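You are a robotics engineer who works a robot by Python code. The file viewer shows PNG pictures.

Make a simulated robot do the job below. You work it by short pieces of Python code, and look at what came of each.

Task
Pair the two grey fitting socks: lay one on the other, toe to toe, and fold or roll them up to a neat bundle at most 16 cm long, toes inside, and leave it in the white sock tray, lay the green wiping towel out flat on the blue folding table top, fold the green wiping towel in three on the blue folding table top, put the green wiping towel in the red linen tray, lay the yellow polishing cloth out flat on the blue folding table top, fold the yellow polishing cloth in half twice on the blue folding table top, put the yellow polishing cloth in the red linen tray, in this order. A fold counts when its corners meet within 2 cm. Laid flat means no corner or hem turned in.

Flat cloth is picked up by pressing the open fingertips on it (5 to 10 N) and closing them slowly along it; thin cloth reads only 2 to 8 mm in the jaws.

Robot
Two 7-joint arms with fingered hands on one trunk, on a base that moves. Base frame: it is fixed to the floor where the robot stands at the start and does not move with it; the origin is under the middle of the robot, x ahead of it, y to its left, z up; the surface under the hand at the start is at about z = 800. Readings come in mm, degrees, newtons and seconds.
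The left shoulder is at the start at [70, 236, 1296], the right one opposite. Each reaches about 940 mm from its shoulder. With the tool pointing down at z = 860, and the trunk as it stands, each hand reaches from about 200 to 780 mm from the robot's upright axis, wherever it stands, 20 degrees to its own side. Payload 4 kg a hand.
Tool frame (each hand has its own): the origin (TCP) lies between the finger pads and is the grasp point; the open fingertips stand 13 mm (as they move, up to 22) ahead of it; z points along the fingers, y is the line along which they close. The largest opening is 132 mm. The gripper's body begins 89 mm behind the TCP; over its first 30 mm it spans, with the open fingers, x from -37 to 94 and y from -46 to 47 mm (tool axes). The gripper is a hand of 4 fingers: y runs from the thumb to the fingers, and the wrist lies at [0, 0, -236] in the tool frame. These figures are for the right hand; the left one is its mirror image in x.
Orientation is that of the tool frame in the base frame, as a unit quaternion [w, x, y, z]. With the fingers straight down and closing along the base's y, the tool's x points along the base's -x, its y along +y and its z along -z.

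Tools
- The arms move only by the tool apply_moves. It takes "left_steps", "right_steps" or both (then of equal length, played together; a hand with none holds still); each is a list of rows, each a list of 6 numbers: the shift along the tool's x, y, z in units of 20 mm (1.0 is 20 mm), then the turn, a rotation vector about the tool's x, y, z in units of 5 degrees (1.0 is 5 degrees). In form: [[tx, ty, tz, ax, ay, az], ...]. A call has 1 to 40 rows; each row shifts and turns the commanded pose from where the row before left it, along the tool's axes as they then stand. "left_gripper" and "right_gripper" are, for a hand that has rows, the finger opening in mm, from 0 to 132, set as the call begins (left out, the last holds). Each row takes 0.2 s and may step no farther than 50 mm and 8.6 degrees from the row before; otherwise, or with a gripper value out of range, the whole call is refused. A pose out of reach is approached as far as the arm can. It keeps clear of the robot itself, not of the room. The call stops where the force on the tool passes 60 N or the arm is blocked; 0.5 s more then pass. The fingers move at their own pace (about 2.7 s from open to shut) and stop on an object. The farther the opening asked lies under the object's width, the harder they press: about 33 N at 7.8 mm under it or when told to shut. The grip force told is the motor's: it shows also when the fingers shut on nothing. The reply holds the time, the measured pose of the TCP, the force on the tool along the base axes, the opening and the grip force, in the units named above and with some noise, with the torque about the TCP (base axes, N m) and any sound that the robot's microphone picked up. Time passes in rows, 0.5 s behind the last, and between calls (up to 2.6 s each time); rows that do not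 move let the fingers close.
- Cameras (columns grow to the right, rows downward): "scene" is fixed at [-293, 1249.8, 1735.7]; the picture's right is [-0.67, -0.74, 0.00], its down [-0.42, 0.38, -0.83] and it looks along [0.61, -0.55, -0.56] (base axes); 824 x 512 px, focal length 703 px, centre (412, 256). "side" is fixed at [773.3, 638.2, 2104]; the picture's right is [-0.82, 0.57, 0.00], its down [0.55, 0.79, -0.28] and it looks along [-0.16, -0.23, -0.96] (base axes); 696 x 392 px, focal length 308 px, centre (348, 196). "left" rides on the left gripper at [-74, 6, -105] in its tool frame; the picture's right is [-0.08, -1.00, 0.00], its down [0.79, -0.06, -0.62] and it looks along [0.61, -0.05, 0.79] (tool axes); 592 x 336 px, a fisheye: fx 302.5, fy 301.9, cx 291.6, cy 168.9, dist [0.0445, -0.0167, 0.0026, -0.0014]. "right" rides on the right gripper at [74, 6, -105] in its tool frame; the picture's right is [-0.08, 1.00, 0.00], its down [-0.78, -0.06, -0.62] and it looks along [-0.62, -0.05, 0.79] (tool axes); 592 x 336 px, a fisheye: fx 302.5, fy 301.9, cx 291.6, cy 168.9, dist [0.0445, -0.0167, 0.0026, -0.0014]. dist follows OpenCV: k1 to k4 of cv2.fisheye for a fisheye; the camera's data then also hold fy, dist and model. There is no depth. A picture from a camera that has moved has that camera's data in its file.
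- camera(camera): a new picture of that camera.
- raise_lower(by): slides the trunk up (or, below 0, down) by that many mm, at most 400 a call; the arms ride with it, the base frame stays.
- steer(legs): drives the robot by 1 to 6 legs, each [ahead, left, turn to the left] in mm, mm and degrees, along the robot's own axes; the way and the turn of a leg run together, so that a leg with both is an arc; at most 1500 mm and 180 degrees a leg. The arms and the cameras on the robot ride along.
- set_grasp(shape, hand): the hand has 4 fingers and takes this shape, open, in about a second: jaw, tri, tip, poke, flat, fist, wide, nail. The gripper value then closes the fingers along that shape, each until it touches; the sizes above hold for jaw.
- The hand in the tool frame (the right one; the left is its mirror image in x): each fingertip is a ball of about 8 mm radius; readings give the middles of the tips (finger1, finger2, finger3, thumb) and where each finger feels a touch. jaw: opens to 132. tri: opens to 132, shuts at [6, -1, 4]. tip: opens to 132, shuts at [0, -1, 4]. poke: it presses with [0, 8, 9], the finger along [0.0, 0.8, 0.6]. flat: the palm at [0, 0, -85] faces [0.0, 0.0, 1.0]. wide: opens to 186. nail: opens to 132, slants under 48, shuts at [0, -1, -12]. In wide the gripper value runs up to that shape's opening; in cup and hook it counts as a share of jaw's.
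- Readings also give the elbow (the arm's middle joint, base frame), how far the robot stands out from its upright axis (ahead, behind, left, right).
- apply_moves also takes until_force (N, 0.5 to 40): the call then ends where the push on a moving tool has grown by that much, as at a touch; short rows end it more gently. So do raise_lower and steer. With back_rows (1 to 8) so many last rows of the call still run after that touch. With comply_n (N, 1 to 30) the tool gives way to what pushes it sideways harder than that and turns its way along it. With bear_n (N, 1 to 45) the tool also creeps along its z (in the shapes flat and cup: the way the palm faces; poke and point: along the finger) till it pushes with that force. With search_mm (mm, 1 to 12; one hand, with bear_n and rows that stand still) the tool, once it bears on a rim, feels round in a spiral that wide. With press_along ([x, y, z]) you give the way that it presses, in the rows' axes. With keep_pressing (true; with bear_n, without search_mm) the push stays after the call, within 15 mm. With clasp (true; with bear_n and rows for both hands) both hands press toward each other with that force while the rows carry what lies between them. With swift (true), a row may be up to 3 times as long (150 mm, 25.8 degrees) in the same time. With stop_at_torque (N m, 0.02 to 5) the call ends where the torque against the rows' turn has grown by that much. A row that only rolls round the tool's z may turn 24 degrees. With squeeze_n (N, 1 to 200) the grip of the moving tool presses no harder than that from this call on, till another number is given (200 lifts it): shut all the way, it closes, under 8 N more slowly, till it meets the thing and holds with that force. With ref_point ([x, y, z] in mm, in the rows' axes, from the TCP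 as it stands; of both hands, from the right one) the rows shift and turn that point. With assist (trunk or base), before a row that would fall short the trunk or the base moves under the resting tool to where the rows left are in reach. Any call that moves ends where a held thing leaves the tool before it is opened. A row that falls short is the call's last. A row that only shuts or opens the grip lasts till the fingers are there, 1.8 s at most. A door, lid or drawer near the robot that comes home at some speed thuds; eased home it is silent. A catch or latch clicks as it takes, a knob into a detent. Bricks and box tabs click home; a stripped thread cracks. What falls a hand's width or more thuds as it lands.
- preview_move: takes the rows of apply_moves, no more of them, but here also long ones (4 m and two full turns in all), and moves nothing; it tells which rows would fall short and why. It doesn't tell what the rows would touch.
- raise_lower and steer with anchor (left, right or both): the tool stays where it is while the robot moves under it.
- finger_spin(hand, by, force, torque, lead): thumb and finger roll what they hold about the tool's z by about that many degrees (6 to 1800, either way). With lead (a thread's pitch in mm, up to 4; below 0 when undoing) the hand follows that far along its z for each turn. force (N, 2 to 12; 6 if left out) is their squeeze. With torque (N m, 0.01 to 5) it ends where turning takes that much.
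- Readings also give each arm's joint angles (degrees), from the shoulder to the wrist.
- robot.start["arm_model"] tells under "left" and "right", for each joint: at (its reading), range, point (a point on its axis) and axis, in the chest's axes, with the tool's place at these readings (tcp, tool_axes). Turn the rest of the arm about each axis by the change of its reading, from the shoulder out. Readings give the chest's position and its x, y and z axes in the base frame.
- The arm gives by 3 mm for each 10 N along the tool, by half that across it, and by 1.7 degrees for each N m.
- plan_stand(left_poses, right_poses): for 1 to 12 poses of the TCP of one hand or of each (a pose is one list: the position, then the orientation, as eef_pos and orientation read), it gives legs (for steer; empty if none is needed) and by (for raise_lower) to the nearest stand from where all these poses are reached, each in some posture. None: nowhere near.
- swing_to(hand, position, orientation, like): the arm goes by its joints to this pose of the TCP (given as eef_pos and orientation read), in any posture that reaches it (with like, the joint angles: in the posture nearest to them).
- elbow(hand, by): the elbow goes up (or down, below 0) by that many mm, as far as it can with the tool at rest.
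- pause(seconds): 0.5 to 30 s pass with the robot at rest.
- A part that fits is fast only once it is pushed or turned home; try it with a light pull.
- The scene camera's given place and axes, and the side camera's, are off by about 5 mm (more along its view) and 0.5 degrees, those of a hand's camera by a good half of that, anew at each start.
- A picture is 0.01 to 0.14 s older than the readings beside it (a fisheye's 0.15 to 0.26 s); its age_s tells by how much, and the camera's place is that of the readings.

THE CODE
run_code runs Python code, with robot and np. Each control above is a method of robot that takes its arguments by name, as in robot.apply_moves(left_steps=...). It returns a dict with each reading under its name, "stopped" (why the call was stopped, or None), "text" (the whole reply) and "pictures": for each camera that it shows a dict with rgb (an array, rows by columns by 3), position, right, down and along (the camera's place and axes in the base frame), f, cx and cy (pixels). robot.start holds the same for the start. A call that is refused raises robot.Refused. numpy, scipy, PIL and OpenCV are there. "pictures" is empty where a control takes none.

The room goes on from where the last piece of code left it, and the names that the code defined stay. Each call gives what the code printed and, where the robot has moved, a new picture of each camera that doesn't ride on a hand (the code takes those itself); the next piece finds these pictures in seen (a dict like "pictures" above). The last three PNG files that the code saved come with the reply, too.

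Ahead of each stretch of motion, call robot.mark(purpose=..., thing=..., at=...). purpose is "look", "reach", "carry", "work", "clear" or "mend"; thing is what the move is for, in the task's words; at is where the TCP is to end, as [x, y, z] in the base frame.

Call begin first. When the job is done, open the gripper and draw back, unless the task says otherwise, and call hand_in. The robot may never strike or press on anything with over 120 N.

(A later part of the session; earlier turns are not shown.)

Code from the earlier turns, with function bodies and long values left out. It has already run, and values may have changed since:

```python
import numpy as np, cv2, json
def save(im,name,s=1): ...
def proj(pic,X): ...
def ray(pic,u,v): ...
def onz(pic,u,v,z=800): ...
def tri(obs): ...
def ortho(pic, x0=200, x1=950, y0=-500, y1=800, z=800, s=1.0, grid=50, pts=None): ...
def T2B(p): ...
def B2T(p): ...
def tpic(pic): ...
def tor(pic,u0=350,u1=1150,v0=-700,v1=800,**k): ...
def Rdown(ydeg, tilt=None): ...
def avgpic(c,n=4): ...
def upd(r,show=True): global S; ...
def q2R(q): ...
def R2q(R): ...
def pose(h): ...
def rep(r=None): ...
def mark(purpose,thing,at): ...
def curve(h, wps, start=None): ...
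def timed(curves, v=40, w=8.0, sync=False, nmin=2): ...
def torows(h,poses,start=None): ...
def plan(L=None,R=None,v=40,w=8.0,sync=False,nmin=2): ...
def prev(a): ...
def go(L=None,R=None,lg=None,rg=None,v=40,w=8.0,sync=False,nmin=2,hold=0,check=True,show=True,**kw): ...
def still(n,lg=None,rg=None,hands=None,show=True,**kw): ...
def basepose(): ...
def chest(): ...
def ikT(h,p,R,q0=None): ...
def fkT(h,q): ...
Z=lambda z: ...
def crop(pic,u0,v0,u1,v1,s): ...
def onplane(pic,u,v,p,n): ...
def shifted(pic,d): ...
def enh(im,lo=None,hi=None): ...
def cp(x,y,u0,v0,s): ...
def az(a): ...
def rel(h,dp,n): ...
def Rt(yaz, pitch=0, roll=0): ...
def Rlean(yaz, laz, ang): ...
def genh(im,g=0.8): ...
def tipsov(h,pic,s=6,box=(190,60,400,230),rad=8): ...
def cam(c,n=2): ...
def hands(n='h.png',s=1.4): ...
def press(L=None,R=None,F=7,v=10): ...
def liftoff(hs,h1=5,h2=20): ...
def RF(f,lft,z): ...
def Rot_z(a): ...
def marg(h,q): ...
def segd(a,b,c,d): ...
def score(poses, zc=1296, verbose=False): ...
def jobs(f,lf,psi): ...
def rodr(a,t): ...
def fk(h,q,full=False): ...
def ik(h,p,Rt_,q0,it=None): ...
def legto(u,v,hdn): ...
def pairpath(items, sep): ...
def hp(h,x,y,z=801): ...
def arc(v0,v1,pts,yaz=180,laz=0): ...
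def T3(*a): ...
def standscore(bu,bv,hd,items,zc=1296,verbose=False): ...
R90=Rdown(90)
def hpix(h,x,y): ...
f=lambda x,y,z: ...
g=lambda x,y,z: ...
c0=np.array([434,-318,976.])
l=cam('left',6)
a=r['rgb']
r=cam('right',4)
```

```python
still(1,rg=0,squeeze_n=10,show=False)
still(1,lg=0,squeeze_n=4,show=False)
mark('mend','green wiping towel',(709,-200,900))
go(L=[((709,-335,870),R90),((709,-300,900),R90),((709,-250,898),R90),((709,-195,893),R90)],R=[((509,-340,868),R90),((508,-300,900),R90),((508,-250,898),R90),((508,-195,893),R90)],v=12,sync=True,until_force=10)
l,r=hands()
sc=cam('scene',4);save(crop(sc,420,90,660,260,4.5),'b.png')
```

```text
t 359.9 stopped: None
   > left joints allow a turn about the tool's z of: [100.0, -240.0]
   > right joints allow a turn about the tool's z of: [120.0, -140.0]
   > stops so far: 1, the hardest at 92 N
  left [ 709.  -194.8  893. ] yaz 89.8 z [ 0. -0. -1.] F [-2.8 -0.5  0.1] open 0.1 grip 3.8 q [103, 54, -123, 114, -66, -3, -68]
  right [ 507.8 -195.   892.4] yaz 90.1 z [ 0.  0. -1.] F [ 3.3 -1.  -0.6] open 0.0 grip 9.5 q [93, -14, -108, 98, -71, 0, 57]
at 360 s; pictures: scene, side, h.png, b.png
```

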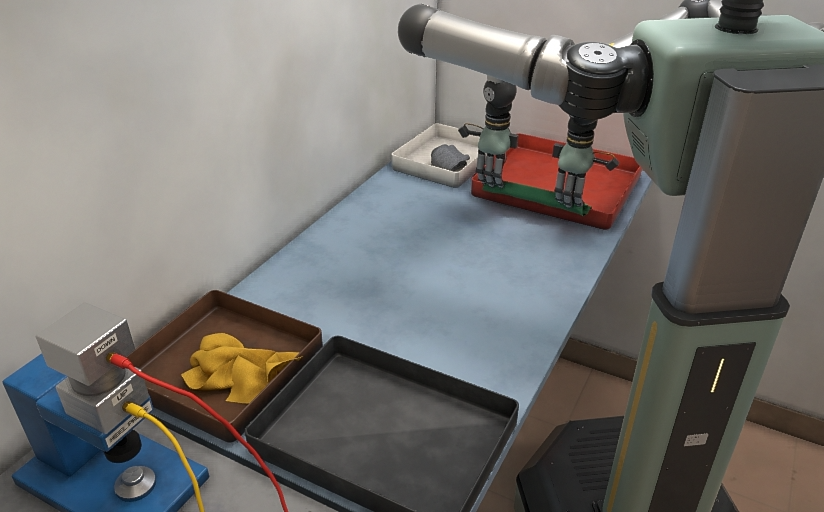

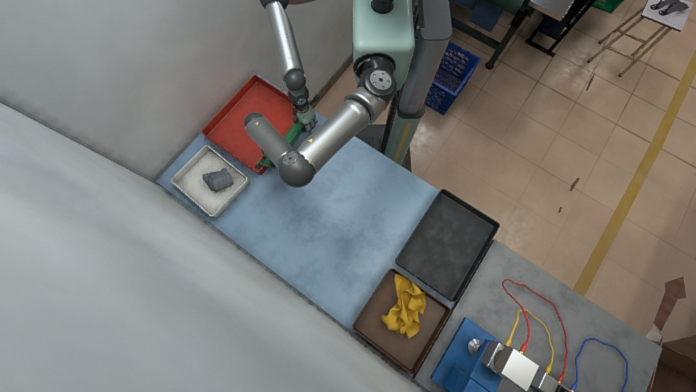

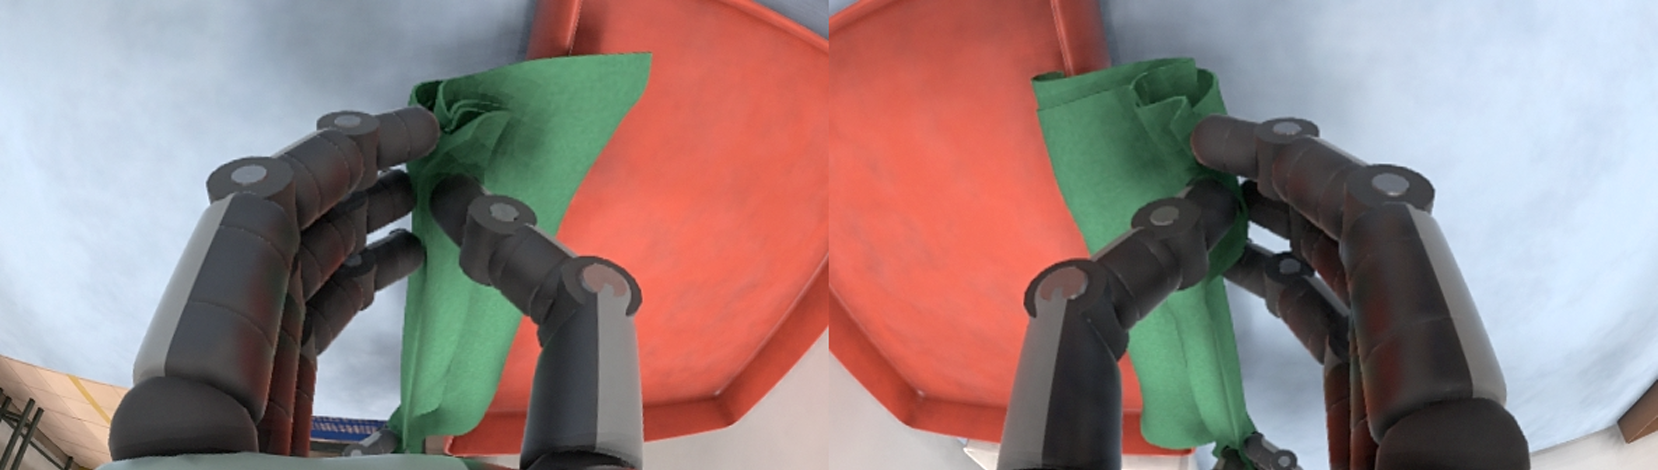

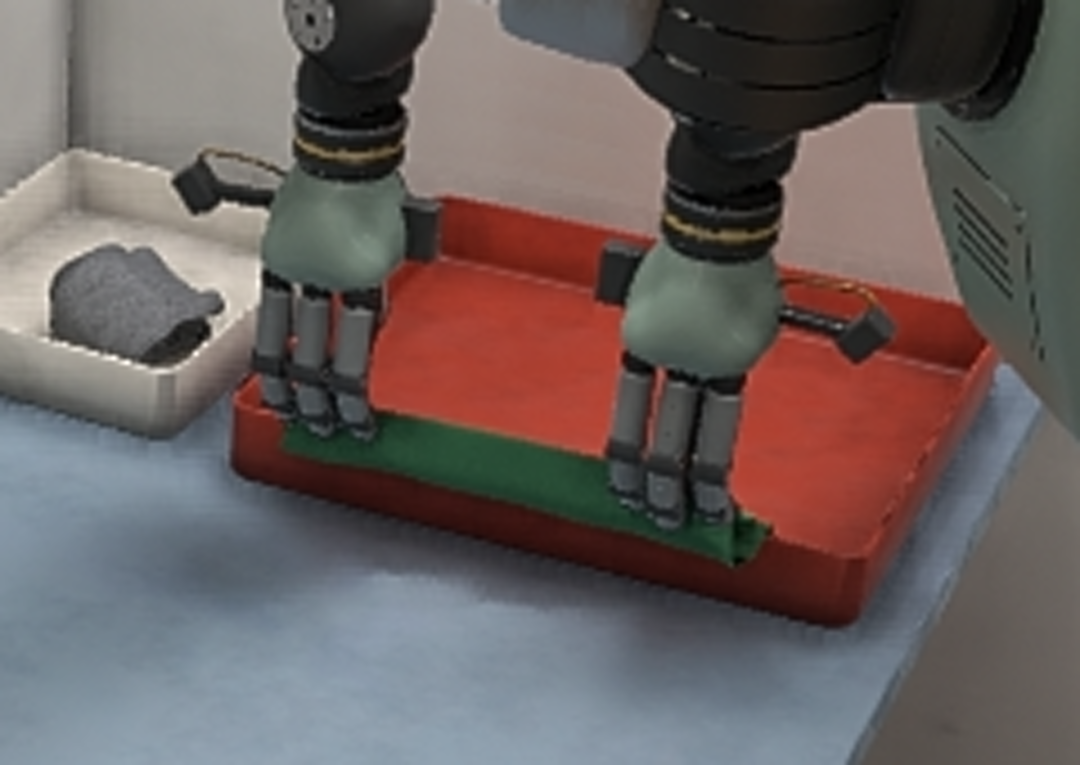

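```python
mark('mend','green wiping towel',(740,-130,1090))
go(L=[((715,-170,950),R90),((740,-130,1090),Rdown(100))],R=[((518,-178,950),R90),((546,-164,1090),Rdown(100))],v=25,sync=True,hold=3)
l,r=hands()
sc=cam('scene',4);save(crop(sc,400,60,660,280,4.2),'b.png')
```

```text
t 363.4 stopped: None
   > left_mean force: [-1.23, -0.74, -0.08]
   > right_mean force: [0.95, 0.8, 0.05]
   > left joints allow a turn about the tool's z of: [110.0, -230.0]
   > right joints allow a turn about the tool's z of: [120.0, -50.0]
   > stops so far: 1, the hardest at 92 N
  left [ 739.8 -130.9 1089.8] yaz 100.3 z [ 0. -0. -1.] F [-1.5 -0.1 -0.7] open 0.1 grip 3.8 q [144, 64, -134, 123, -84, 21, -63]
  right [ 546.  -165.6 1091.9] yaz 99.7 z [-0. -0. -1.] F [ 1.9 -0.9 -0.7] open 0.0 grip 9.5 q [122, -18, -96, 94, -71, 29, 51]
at 364 s; pictures: scene, side, h.png, b.png
```

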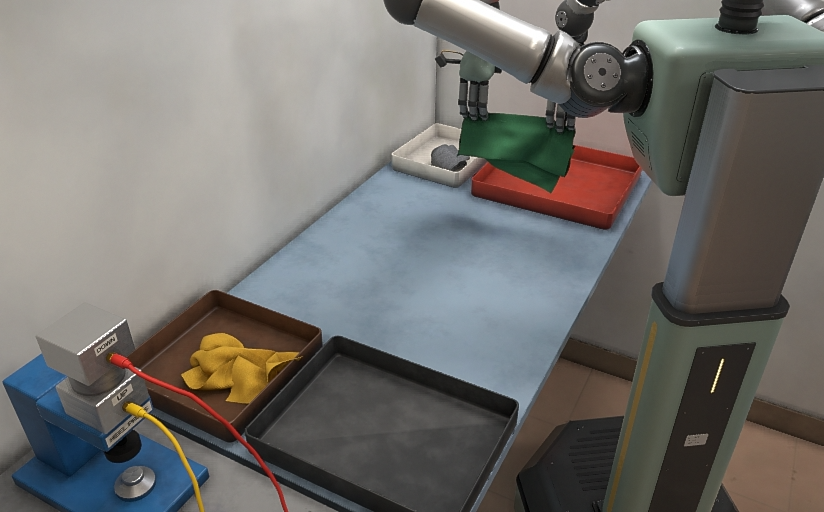

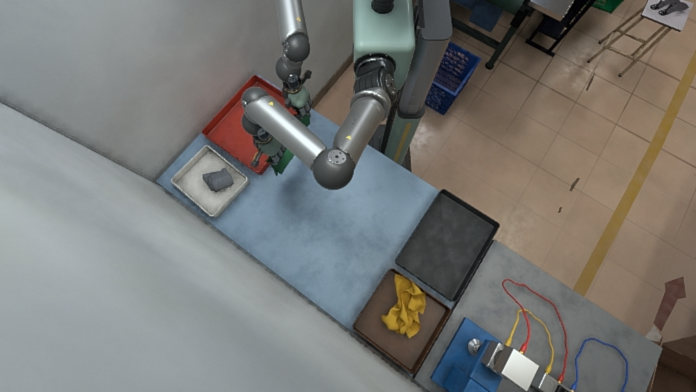

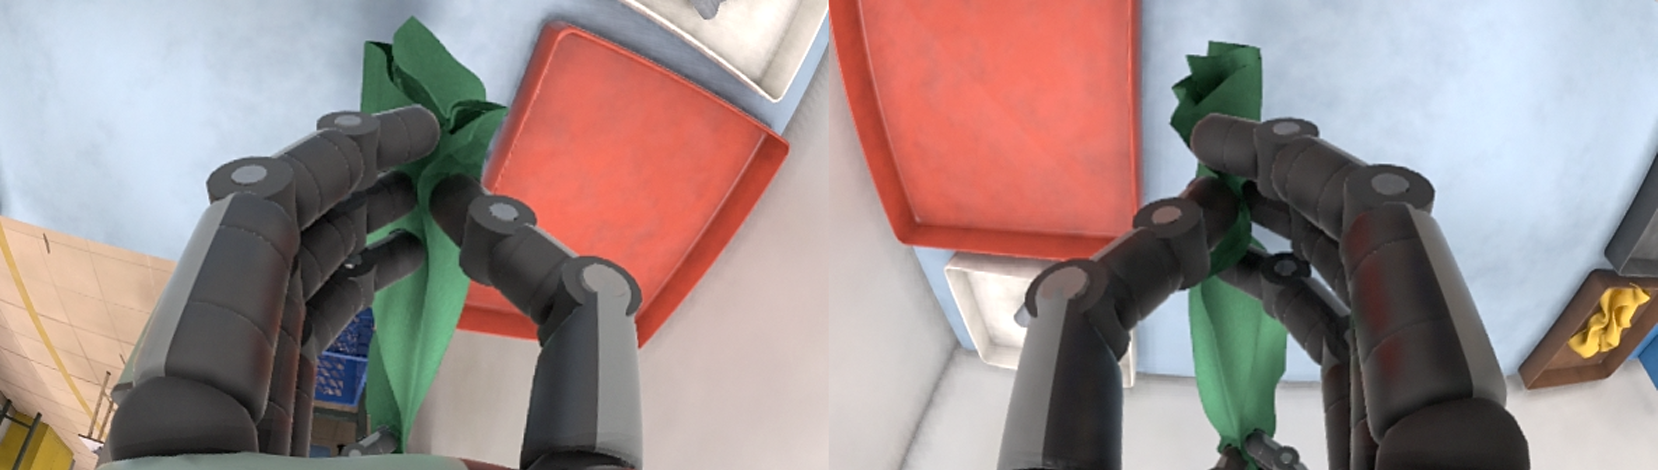

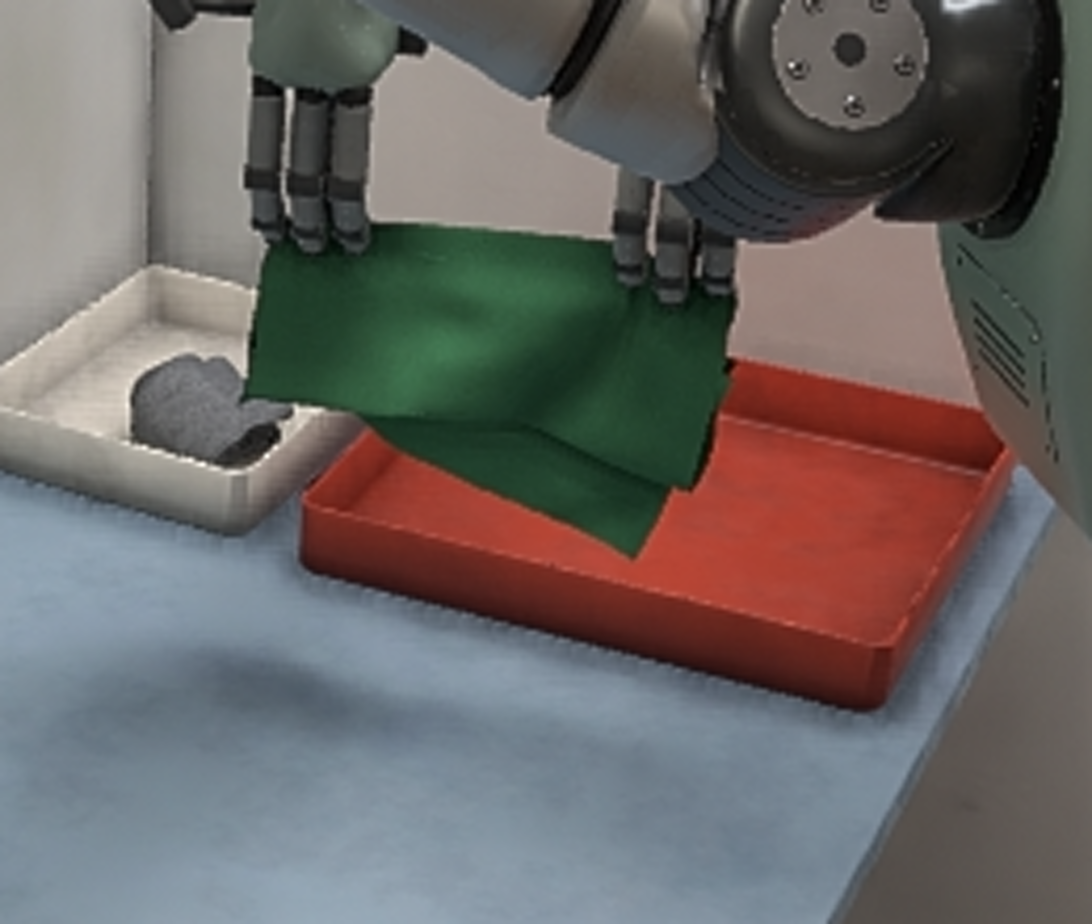

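```python
mark('mend','green wiping towel',(730,165,836))
upd(robot.steer(legs=[legto(203,52,0)]));print(basepose())
pL,_=pose('left');pR,_=pose('right');sep=np.linalg.norm(pL-pR);c=(pL+pR)/2;a0=np.degrees(np.arctan2(*(pL-pR)[1::-1]));print(sep,a0)
L,R=pairpath([(c[0]+10,c[1]-120,1065,(a0+90)/2,Rdown((a0+90)/2+90),Rdown((a0+90)/2+90)),(600,80,1010,90,Rdown(180),Rdown(180)),(610,66,975,90,Rdown(180),Rdown(180))],196)
go(L=L,R=R,v=30,w=5,sync=True,show=False)
go(L=[(645,164,930),(690,163,875),(730,160,836)],R=[(645,-32,940),(690,-30,905),(730,-29,884)],v=13,sync=True)
l,r=hands()
sc=cam('scene',4);save(crop(sc,360,170,600,330,4.5),'b.png')
```

```text
t 367.4 stopped: None
   > stops so far: 1, the hardest at 92 N
  left [ 615.8  426.9 1089.5] yaz 156.4 z [ 0.  0. -1.] F [-1.  -1.2  0.4] open 0.1 grip 4.0 q [144, 64, -134, 123, -84, 21, -63]
  right [ 535.1  247.3 1090.6] yaz 155.7 z [-0.  0. -1.] F [ 0.8  1.2 -0.2] open 0.0 grip 9.6 q [122, -17, -96, 94, -71, 29, 51]
(array([201.,  55.]), 1.3999999999999986)
196.93026684590657 65.80659099789753
t 375.0 stopped: None
   > left joints allow a turn about the tool's z of: [160.0, -200.0]
   > right joints allow a turn about the tool's z of: [190.0, -170.0]
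   > stops so far: 1, the hardest at 92 N
  left [733.9 159.8 837. ] yaz 180.0 z [-0.  0. -1.] F [-0.1 -1.4  0. ] open 0.1 grip 4.0 q [96, 15, -127, 89, -55, 6, -17]
  right [730.3 -27.6 883.4] yaz 179.8 z [ 0.  0. -1.] F [-0.   0.5 -1.4] open 0.0 grip 10.7 q [102, 17, -125, 96, -57, 8, -11]
at 375 s; pictures: scene, side, h.png, b.png
```

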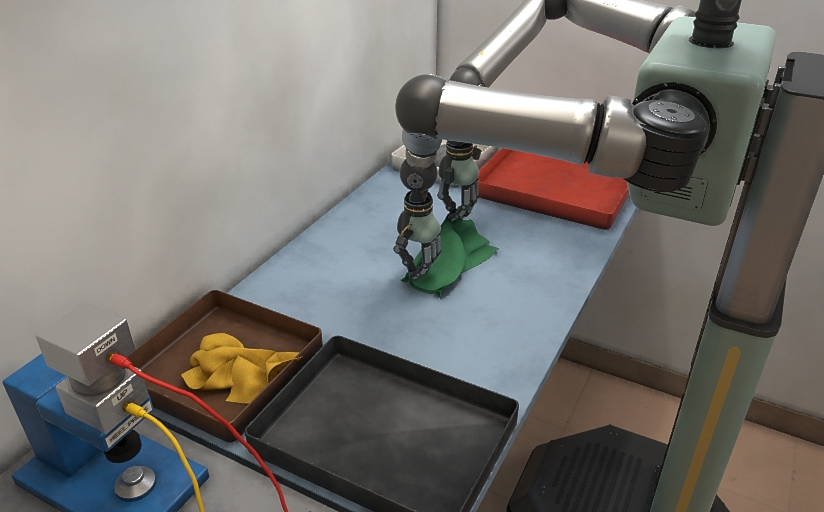

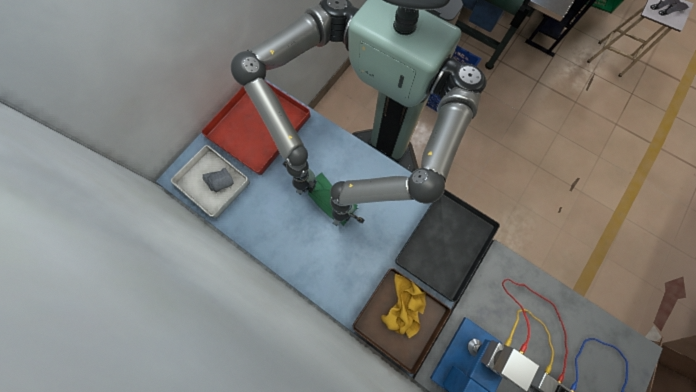

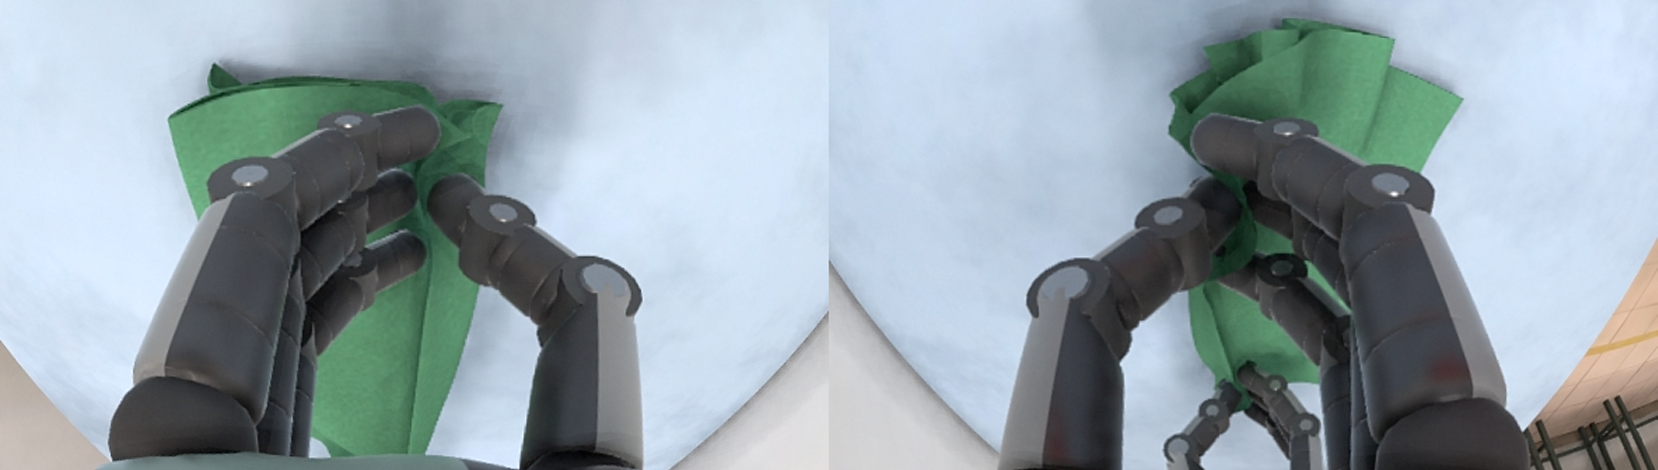

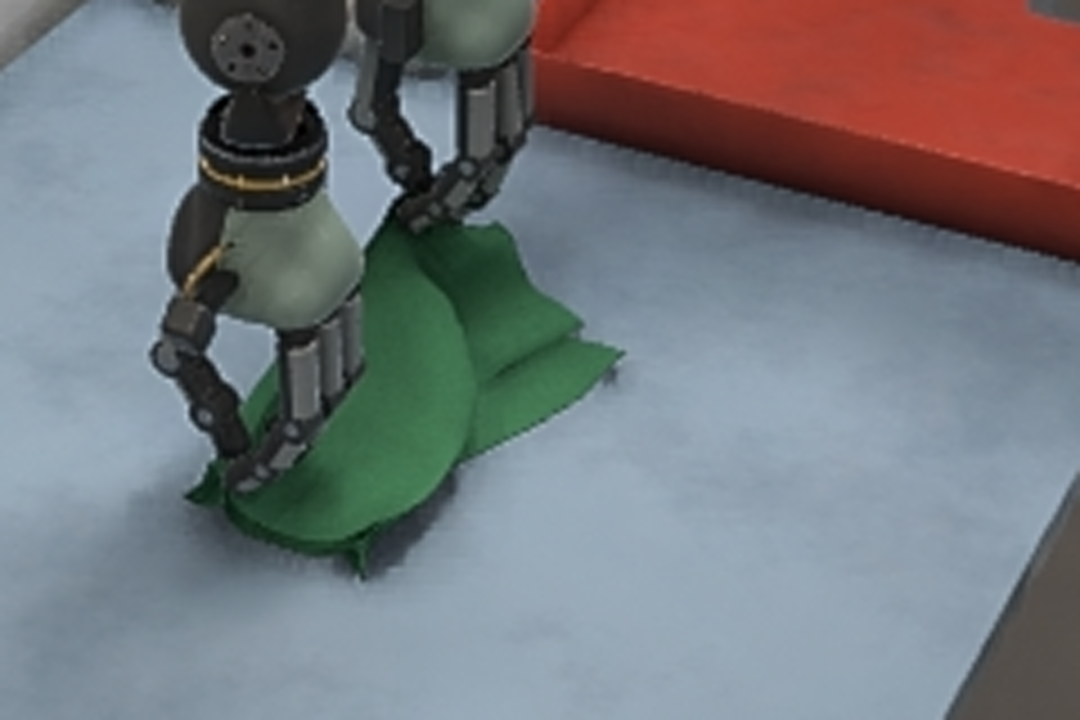

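```python
still(6,lg=34,show=False)
go(L=[(733,168,868)],v=12,hold=1)
l=cam('left',6);r=cam('right',4);sc=cam('scene',6)
save(genh(crop(l,100,10,420,336,3.4),0.55),'a.png')
save(genh(crop(r,220,180,420,336,5),0.55),'c.png')
save(genh(crop(sc,380,200,510,310,8),0.7),'b.png')
```

```text
t 378.2 stopped: None
   > left joints allow a turn about the tool's z of: [160.0, -200.0]
   > stops so far: 1, the hardest at 92 N
  left [733.7 166.6 867.4] yaz 180.0 z [-0.  0. -1.] F [ 0.8  0.2 -0.3] open 34.6 grip 0.1 q [100, 17, -126, 93, -57, 8, -16]
  right [730.3 -27.7 883.5] yaz 179.8 z [ 0.  0. -1.] F [-0.5  0.4  0.5] open 0.0 grip 9.7 q [102, 17, -125, 96, -57, 8, -11]
at 378 s; pictures: scene, side, a.png, c.png, b.png
```

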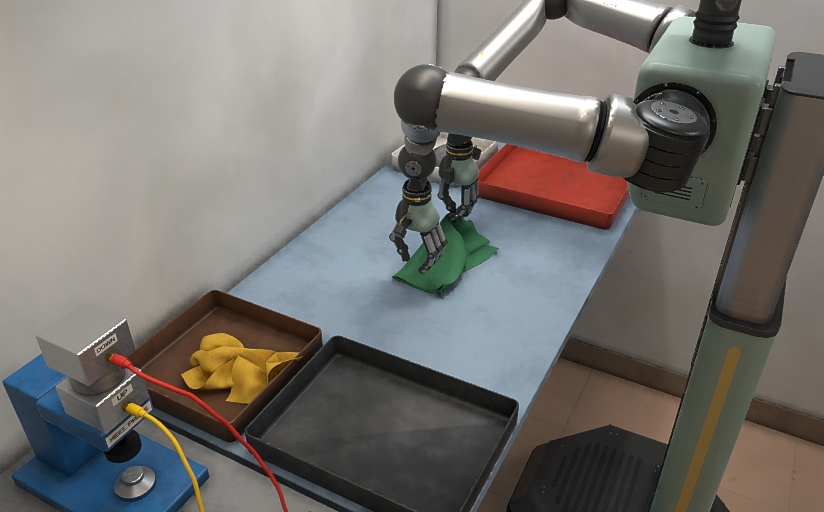

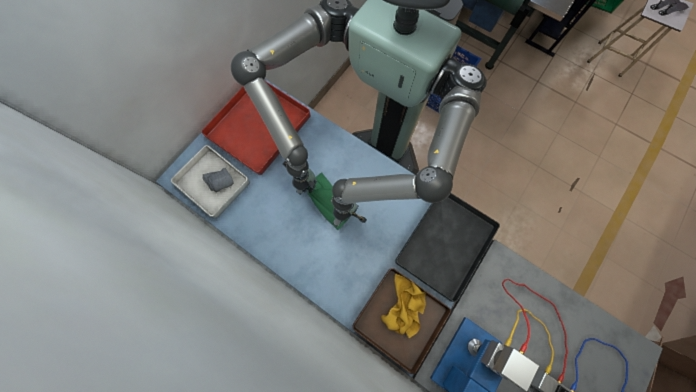

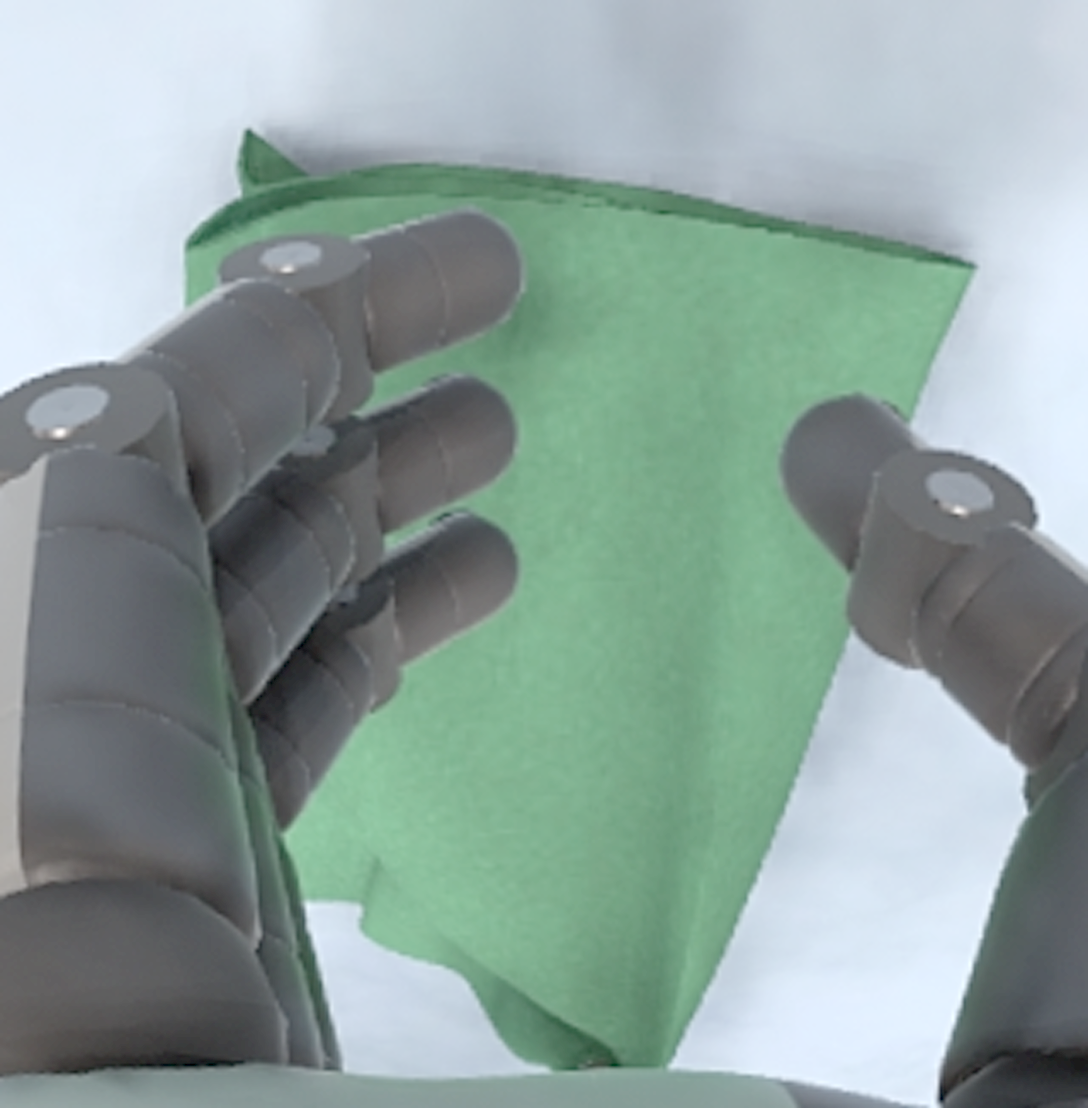

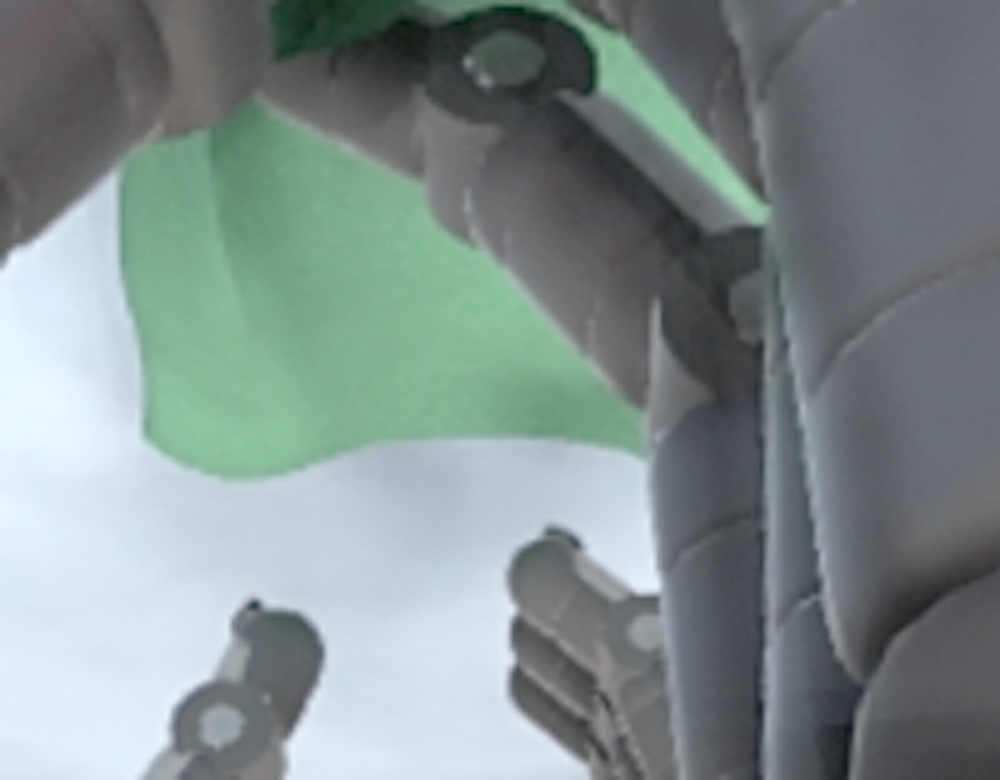

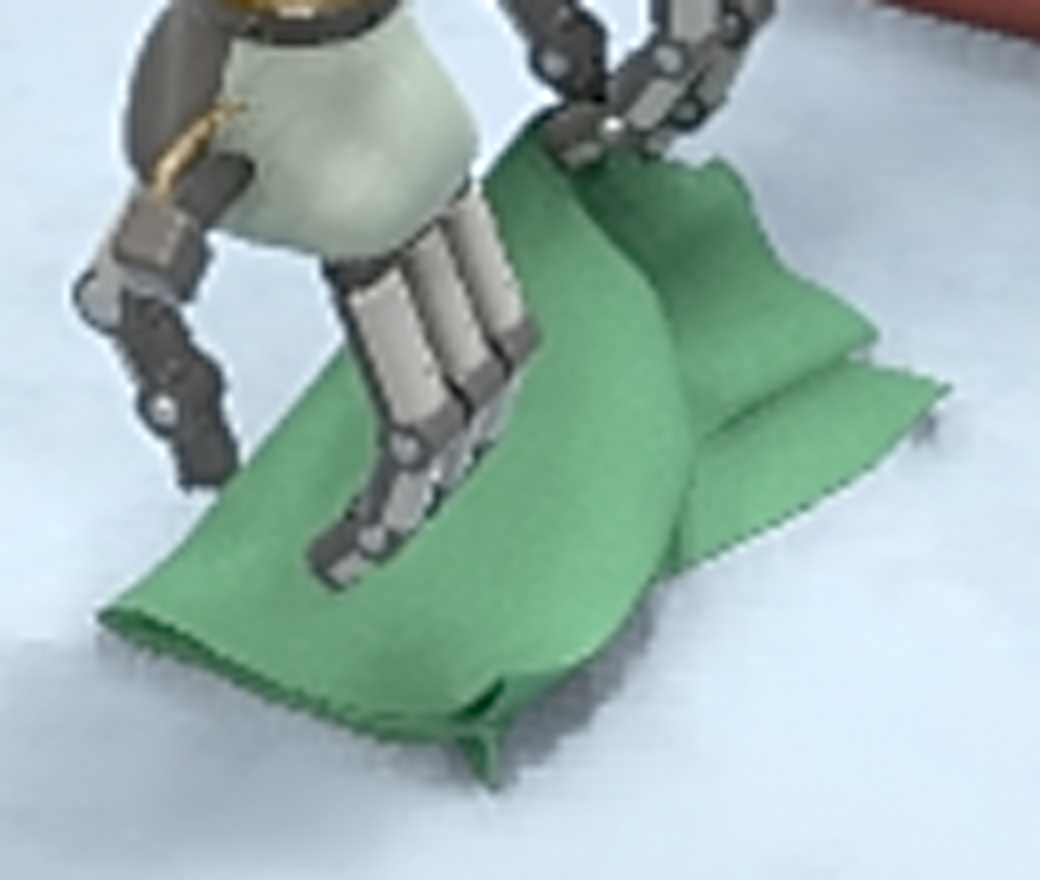

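```python
sd=cam('side',8)
print('crest end',T3((l,*cp(188,245,100,10,3.4)),(sc,*cp(500,680,380,200,8))))
print('bottom corner',T3((l,*cp(248,128,100,10,3.4)),(sc,*cp(492,787,380,200,8))))
print('crease1 end',T3((l,*cp(975,266,100,10,3.4)),(sc,*cp(98,612,380,200,8))))
print('FR corner',onz(tpic(sc),*cp(950,388,380,200,8),806))
for x,y in [(560,665),(600,645),(640,595),(670,540),(693,450)]:
    print([np.round(onz(tpic(sc),*cp(x,y,380,200,8),z)).tolist() for z in (815,830,845)])
save(genh(tor(sd,540,820,-120,260,s=2.8,z=825),0.7),'a.png')
save(genh(crop(sc,425,270,465,305,24),0.55),'b.png')
save(genh(crop(l,140,35,230,125,10),0.55),'c.png')
```

```text
crest end [662.7 181.5 832. ]
bottom corner [661.4 190.5 801.3]
crease1 end [790.7 177.4 809.1]
FR corner [622.71716533 -44.57545139 806.        ]
[[661.0, 146.0, 815.0], [652.0, 165.0, 830.0], [644.0, 183.0, 845.0]]
[[655.0, 133.0, 815.0], [647.0, 151.0, 830.0], [638.0, 170.0, 845.0]]
[[655.0, 106.0, 815.0], [647.0, 125.0, 830.0], [639.0, 144.0, 845.0]]
[[659.0, 78.0, 815.0], [650.0, 97.0, 830.0], [642.0, 117.0, 845.0]]
[[672.0, 33.0, 815.0], [663.0, 54.0, 830.0], [655.0, 74.0, 845.0]]
at 378 s; pictures: a.png, b.png, c.png
```

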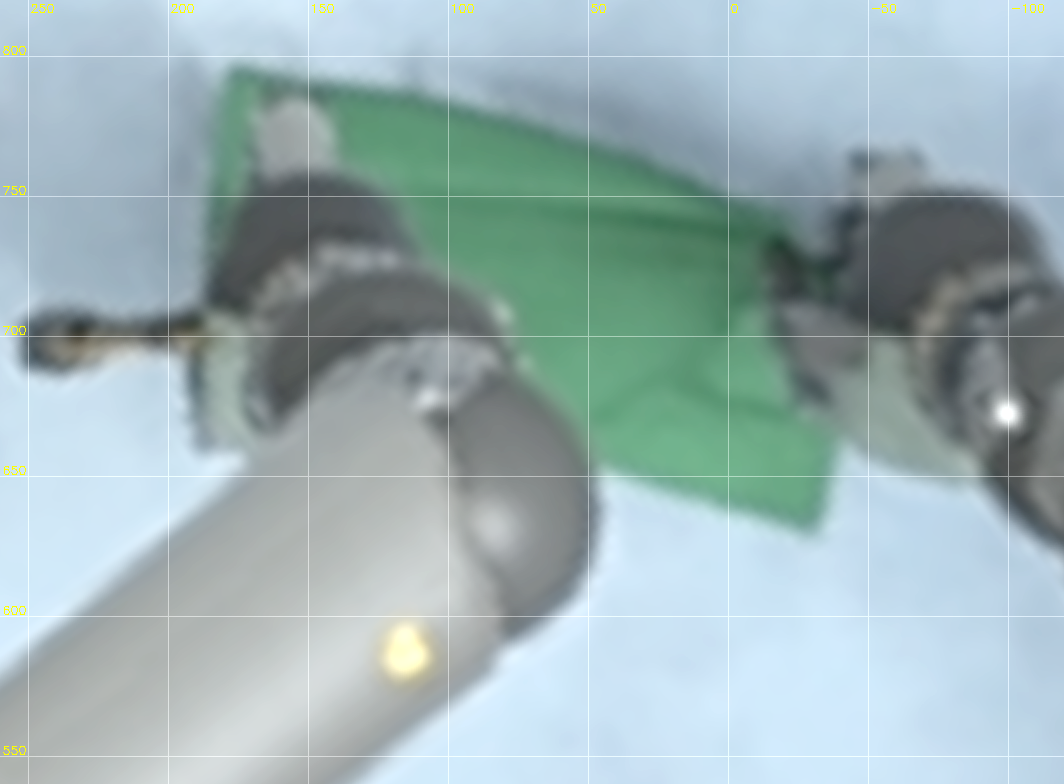

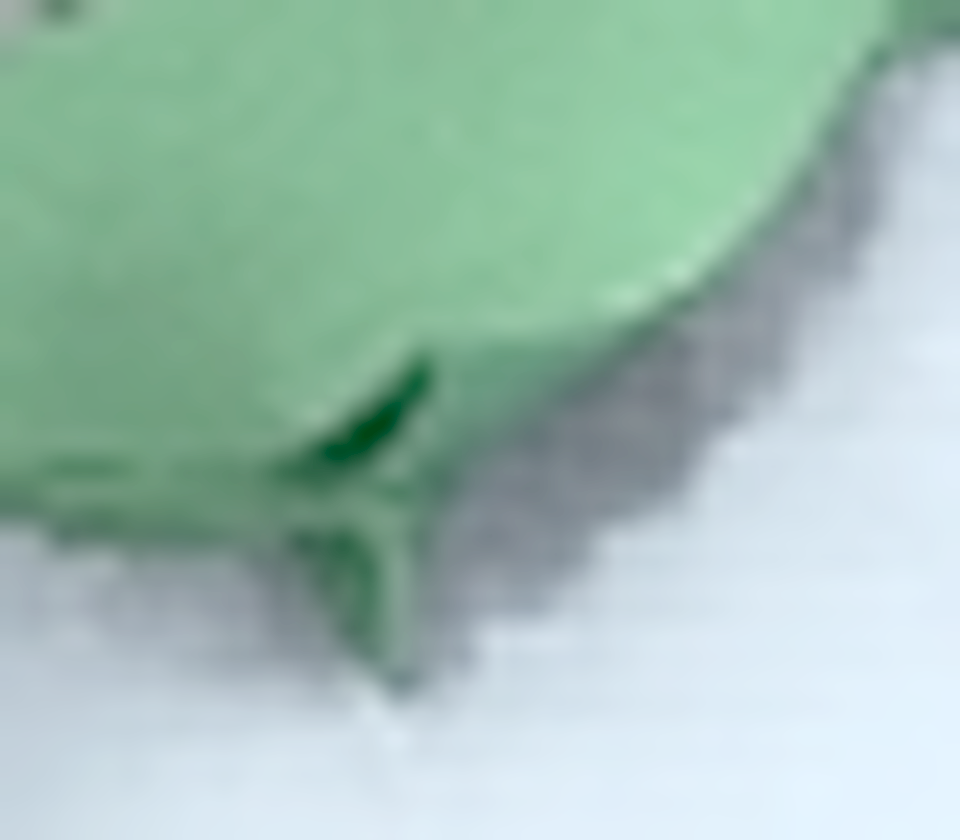

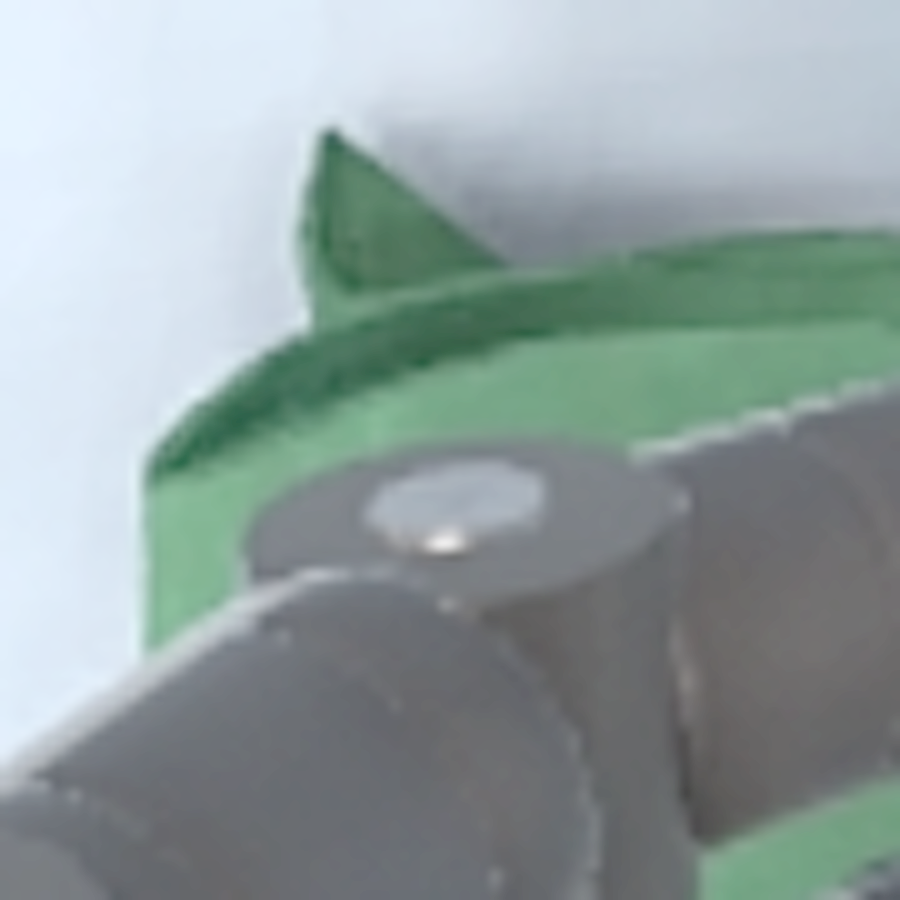

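```python
mark('mend','green wiping towel',(667,165,834))
RLn=Rlean(180,0,30)
go(L=[((690,166,876),Rlean(180,0,14)),((650,165,856),RLn),((649,165,836),RLn),((667,165,834),RLn)],v=14,w=6,until_force=6,show=False)
l=cam('left',2);a=l['rgb']
still(8,lg=0,squeeze_n=9)
l=cam('left',4)
save(genh(np.hstack([a[:,140:460],l['rgb'][:,140:460]]),0.6),'a.png',2.6)
```

```text
t 387.3 stopped: None
   > left_mean force: [0.04, -0.04, 0.0]
   > right_mean force: [0.07, -0.08, -0.14]
   > left joints allow a turn about the tool's z of: [190.0, -190.0]
   > stops so far: 1, the hardest at 92 N
  left [666.  165.4 835.4] yaz 179.9 z [ 0.5  -0.   -0.87] F [-0.1  0.6 -0.1] open 0.0 grip 8.7 q [90, 20, -127, 121, -59, -48, 5]
  right [730.4 -28.  883.9] yaz 179.8 z [ 0.  0. -1.] F [-0.1 -0.3 -0.2] open 0.0 grip 10.2 q [102, 17, -125, 96, -58, 8, -10]
at 387 s; pictures: scene, side, a.png
```

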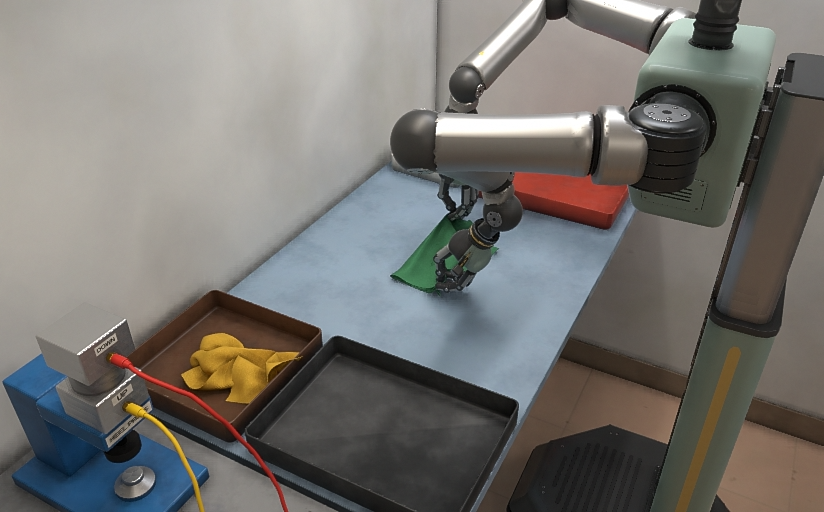

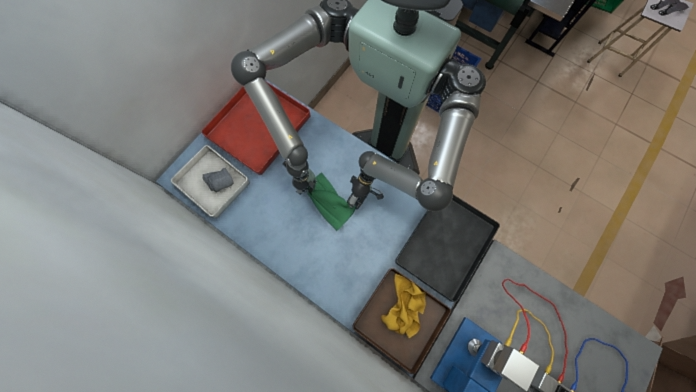

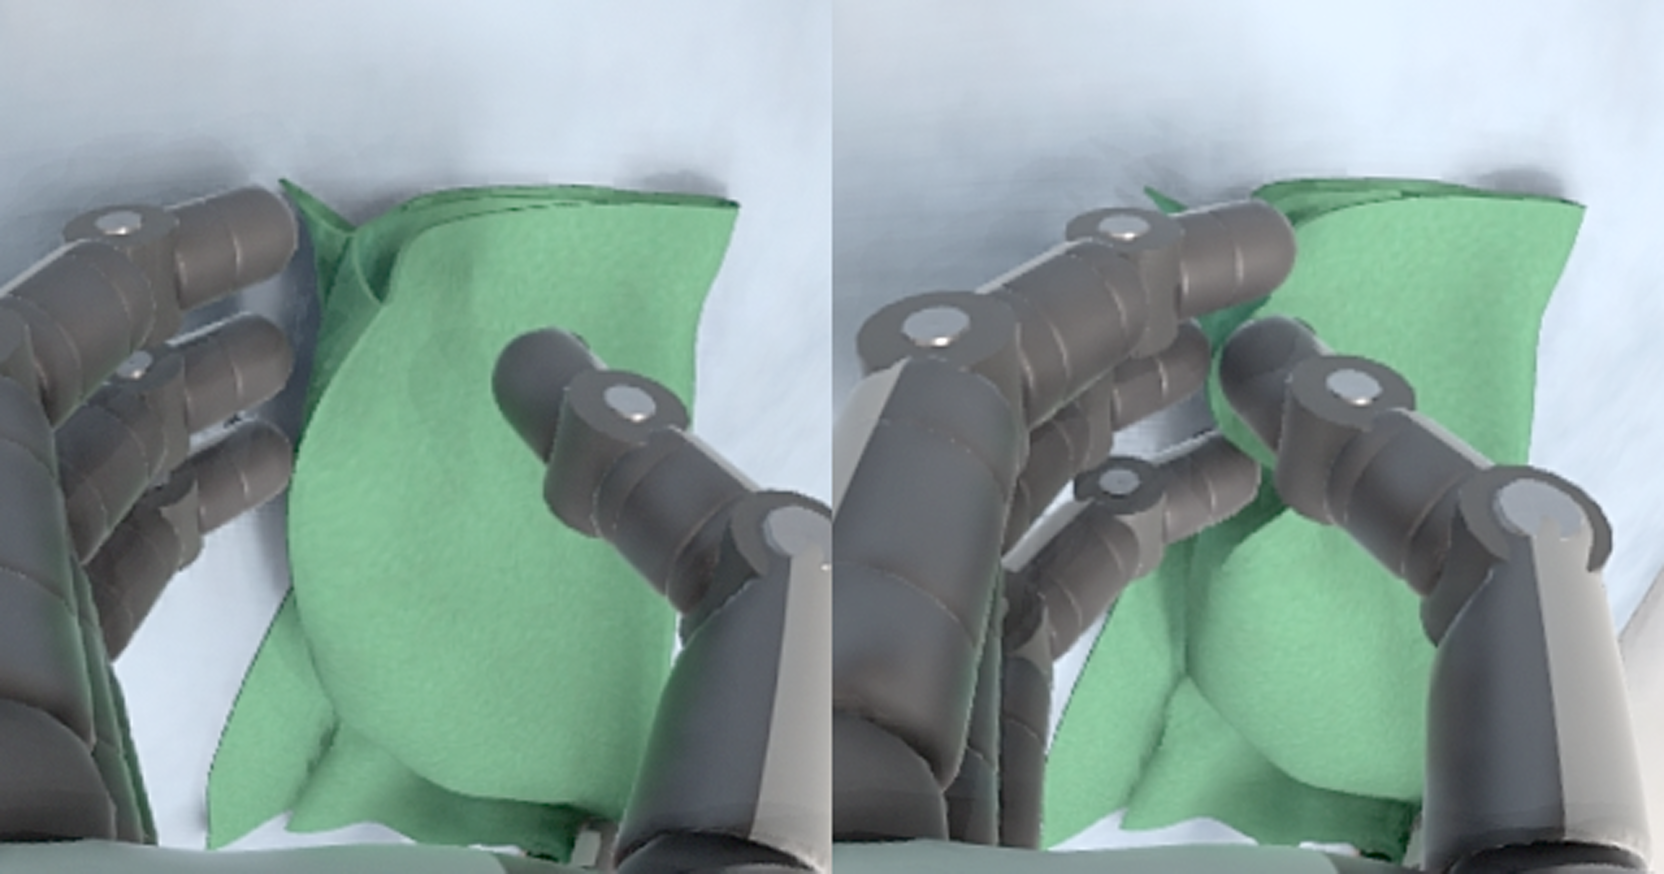

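```python
mark('mend','green wiping towel',(840,170,885))
go(L=[((685,166,870),Rlean(180,0,22)),((735,168,910),Rlean(180,0,10)),((795,170,915),Rdown(180)),((845,172,885),Rlean(180,0,8))],R=[((740,-30,895),Rdown(180)),((765,-35,900),Rdown(180)),((800,-42,890),Rdown(180)),((830,-46,868),Rlean(180,0,8))],v=15,w=5,sync=True)
l,r=hands()
sc=cam('scene',4);save(crop(sc,340,170,580,330,4.5),'b.png')
sd=cam('side',8);save(genh(tor(sd,540,940,-150,300,s=2.2),0.8),'a.png')
```

```text
t 391.2 stopped: None
   > left joints allow a turn about the tool's z of: [160.0, -220.0]
   > right joints allow a turn about the tool's z of: [210.0, -160.0]
   > stops so far: 1, the hardest at 92 N
  left [844.7 172.4 883.4] yaz 180.0 z [ 0.14 -0.   -0.99] F [ 0.5 -0.3  0.4] open 0.0 grip 8.7 q [96, 14, -121, 73, -59, 7, -30]
  right [830.3 -45.1 868. ] yaz 180.2 z [ 0.14 -0.   -0.99] F [ 0.2  0.8 -0.5] open 0.0 grip 10.1 q [98, 14, -127, 79, -54, 6, -22]
at 391 s; pictures: scene, side, h.png, b.png, a.png
```

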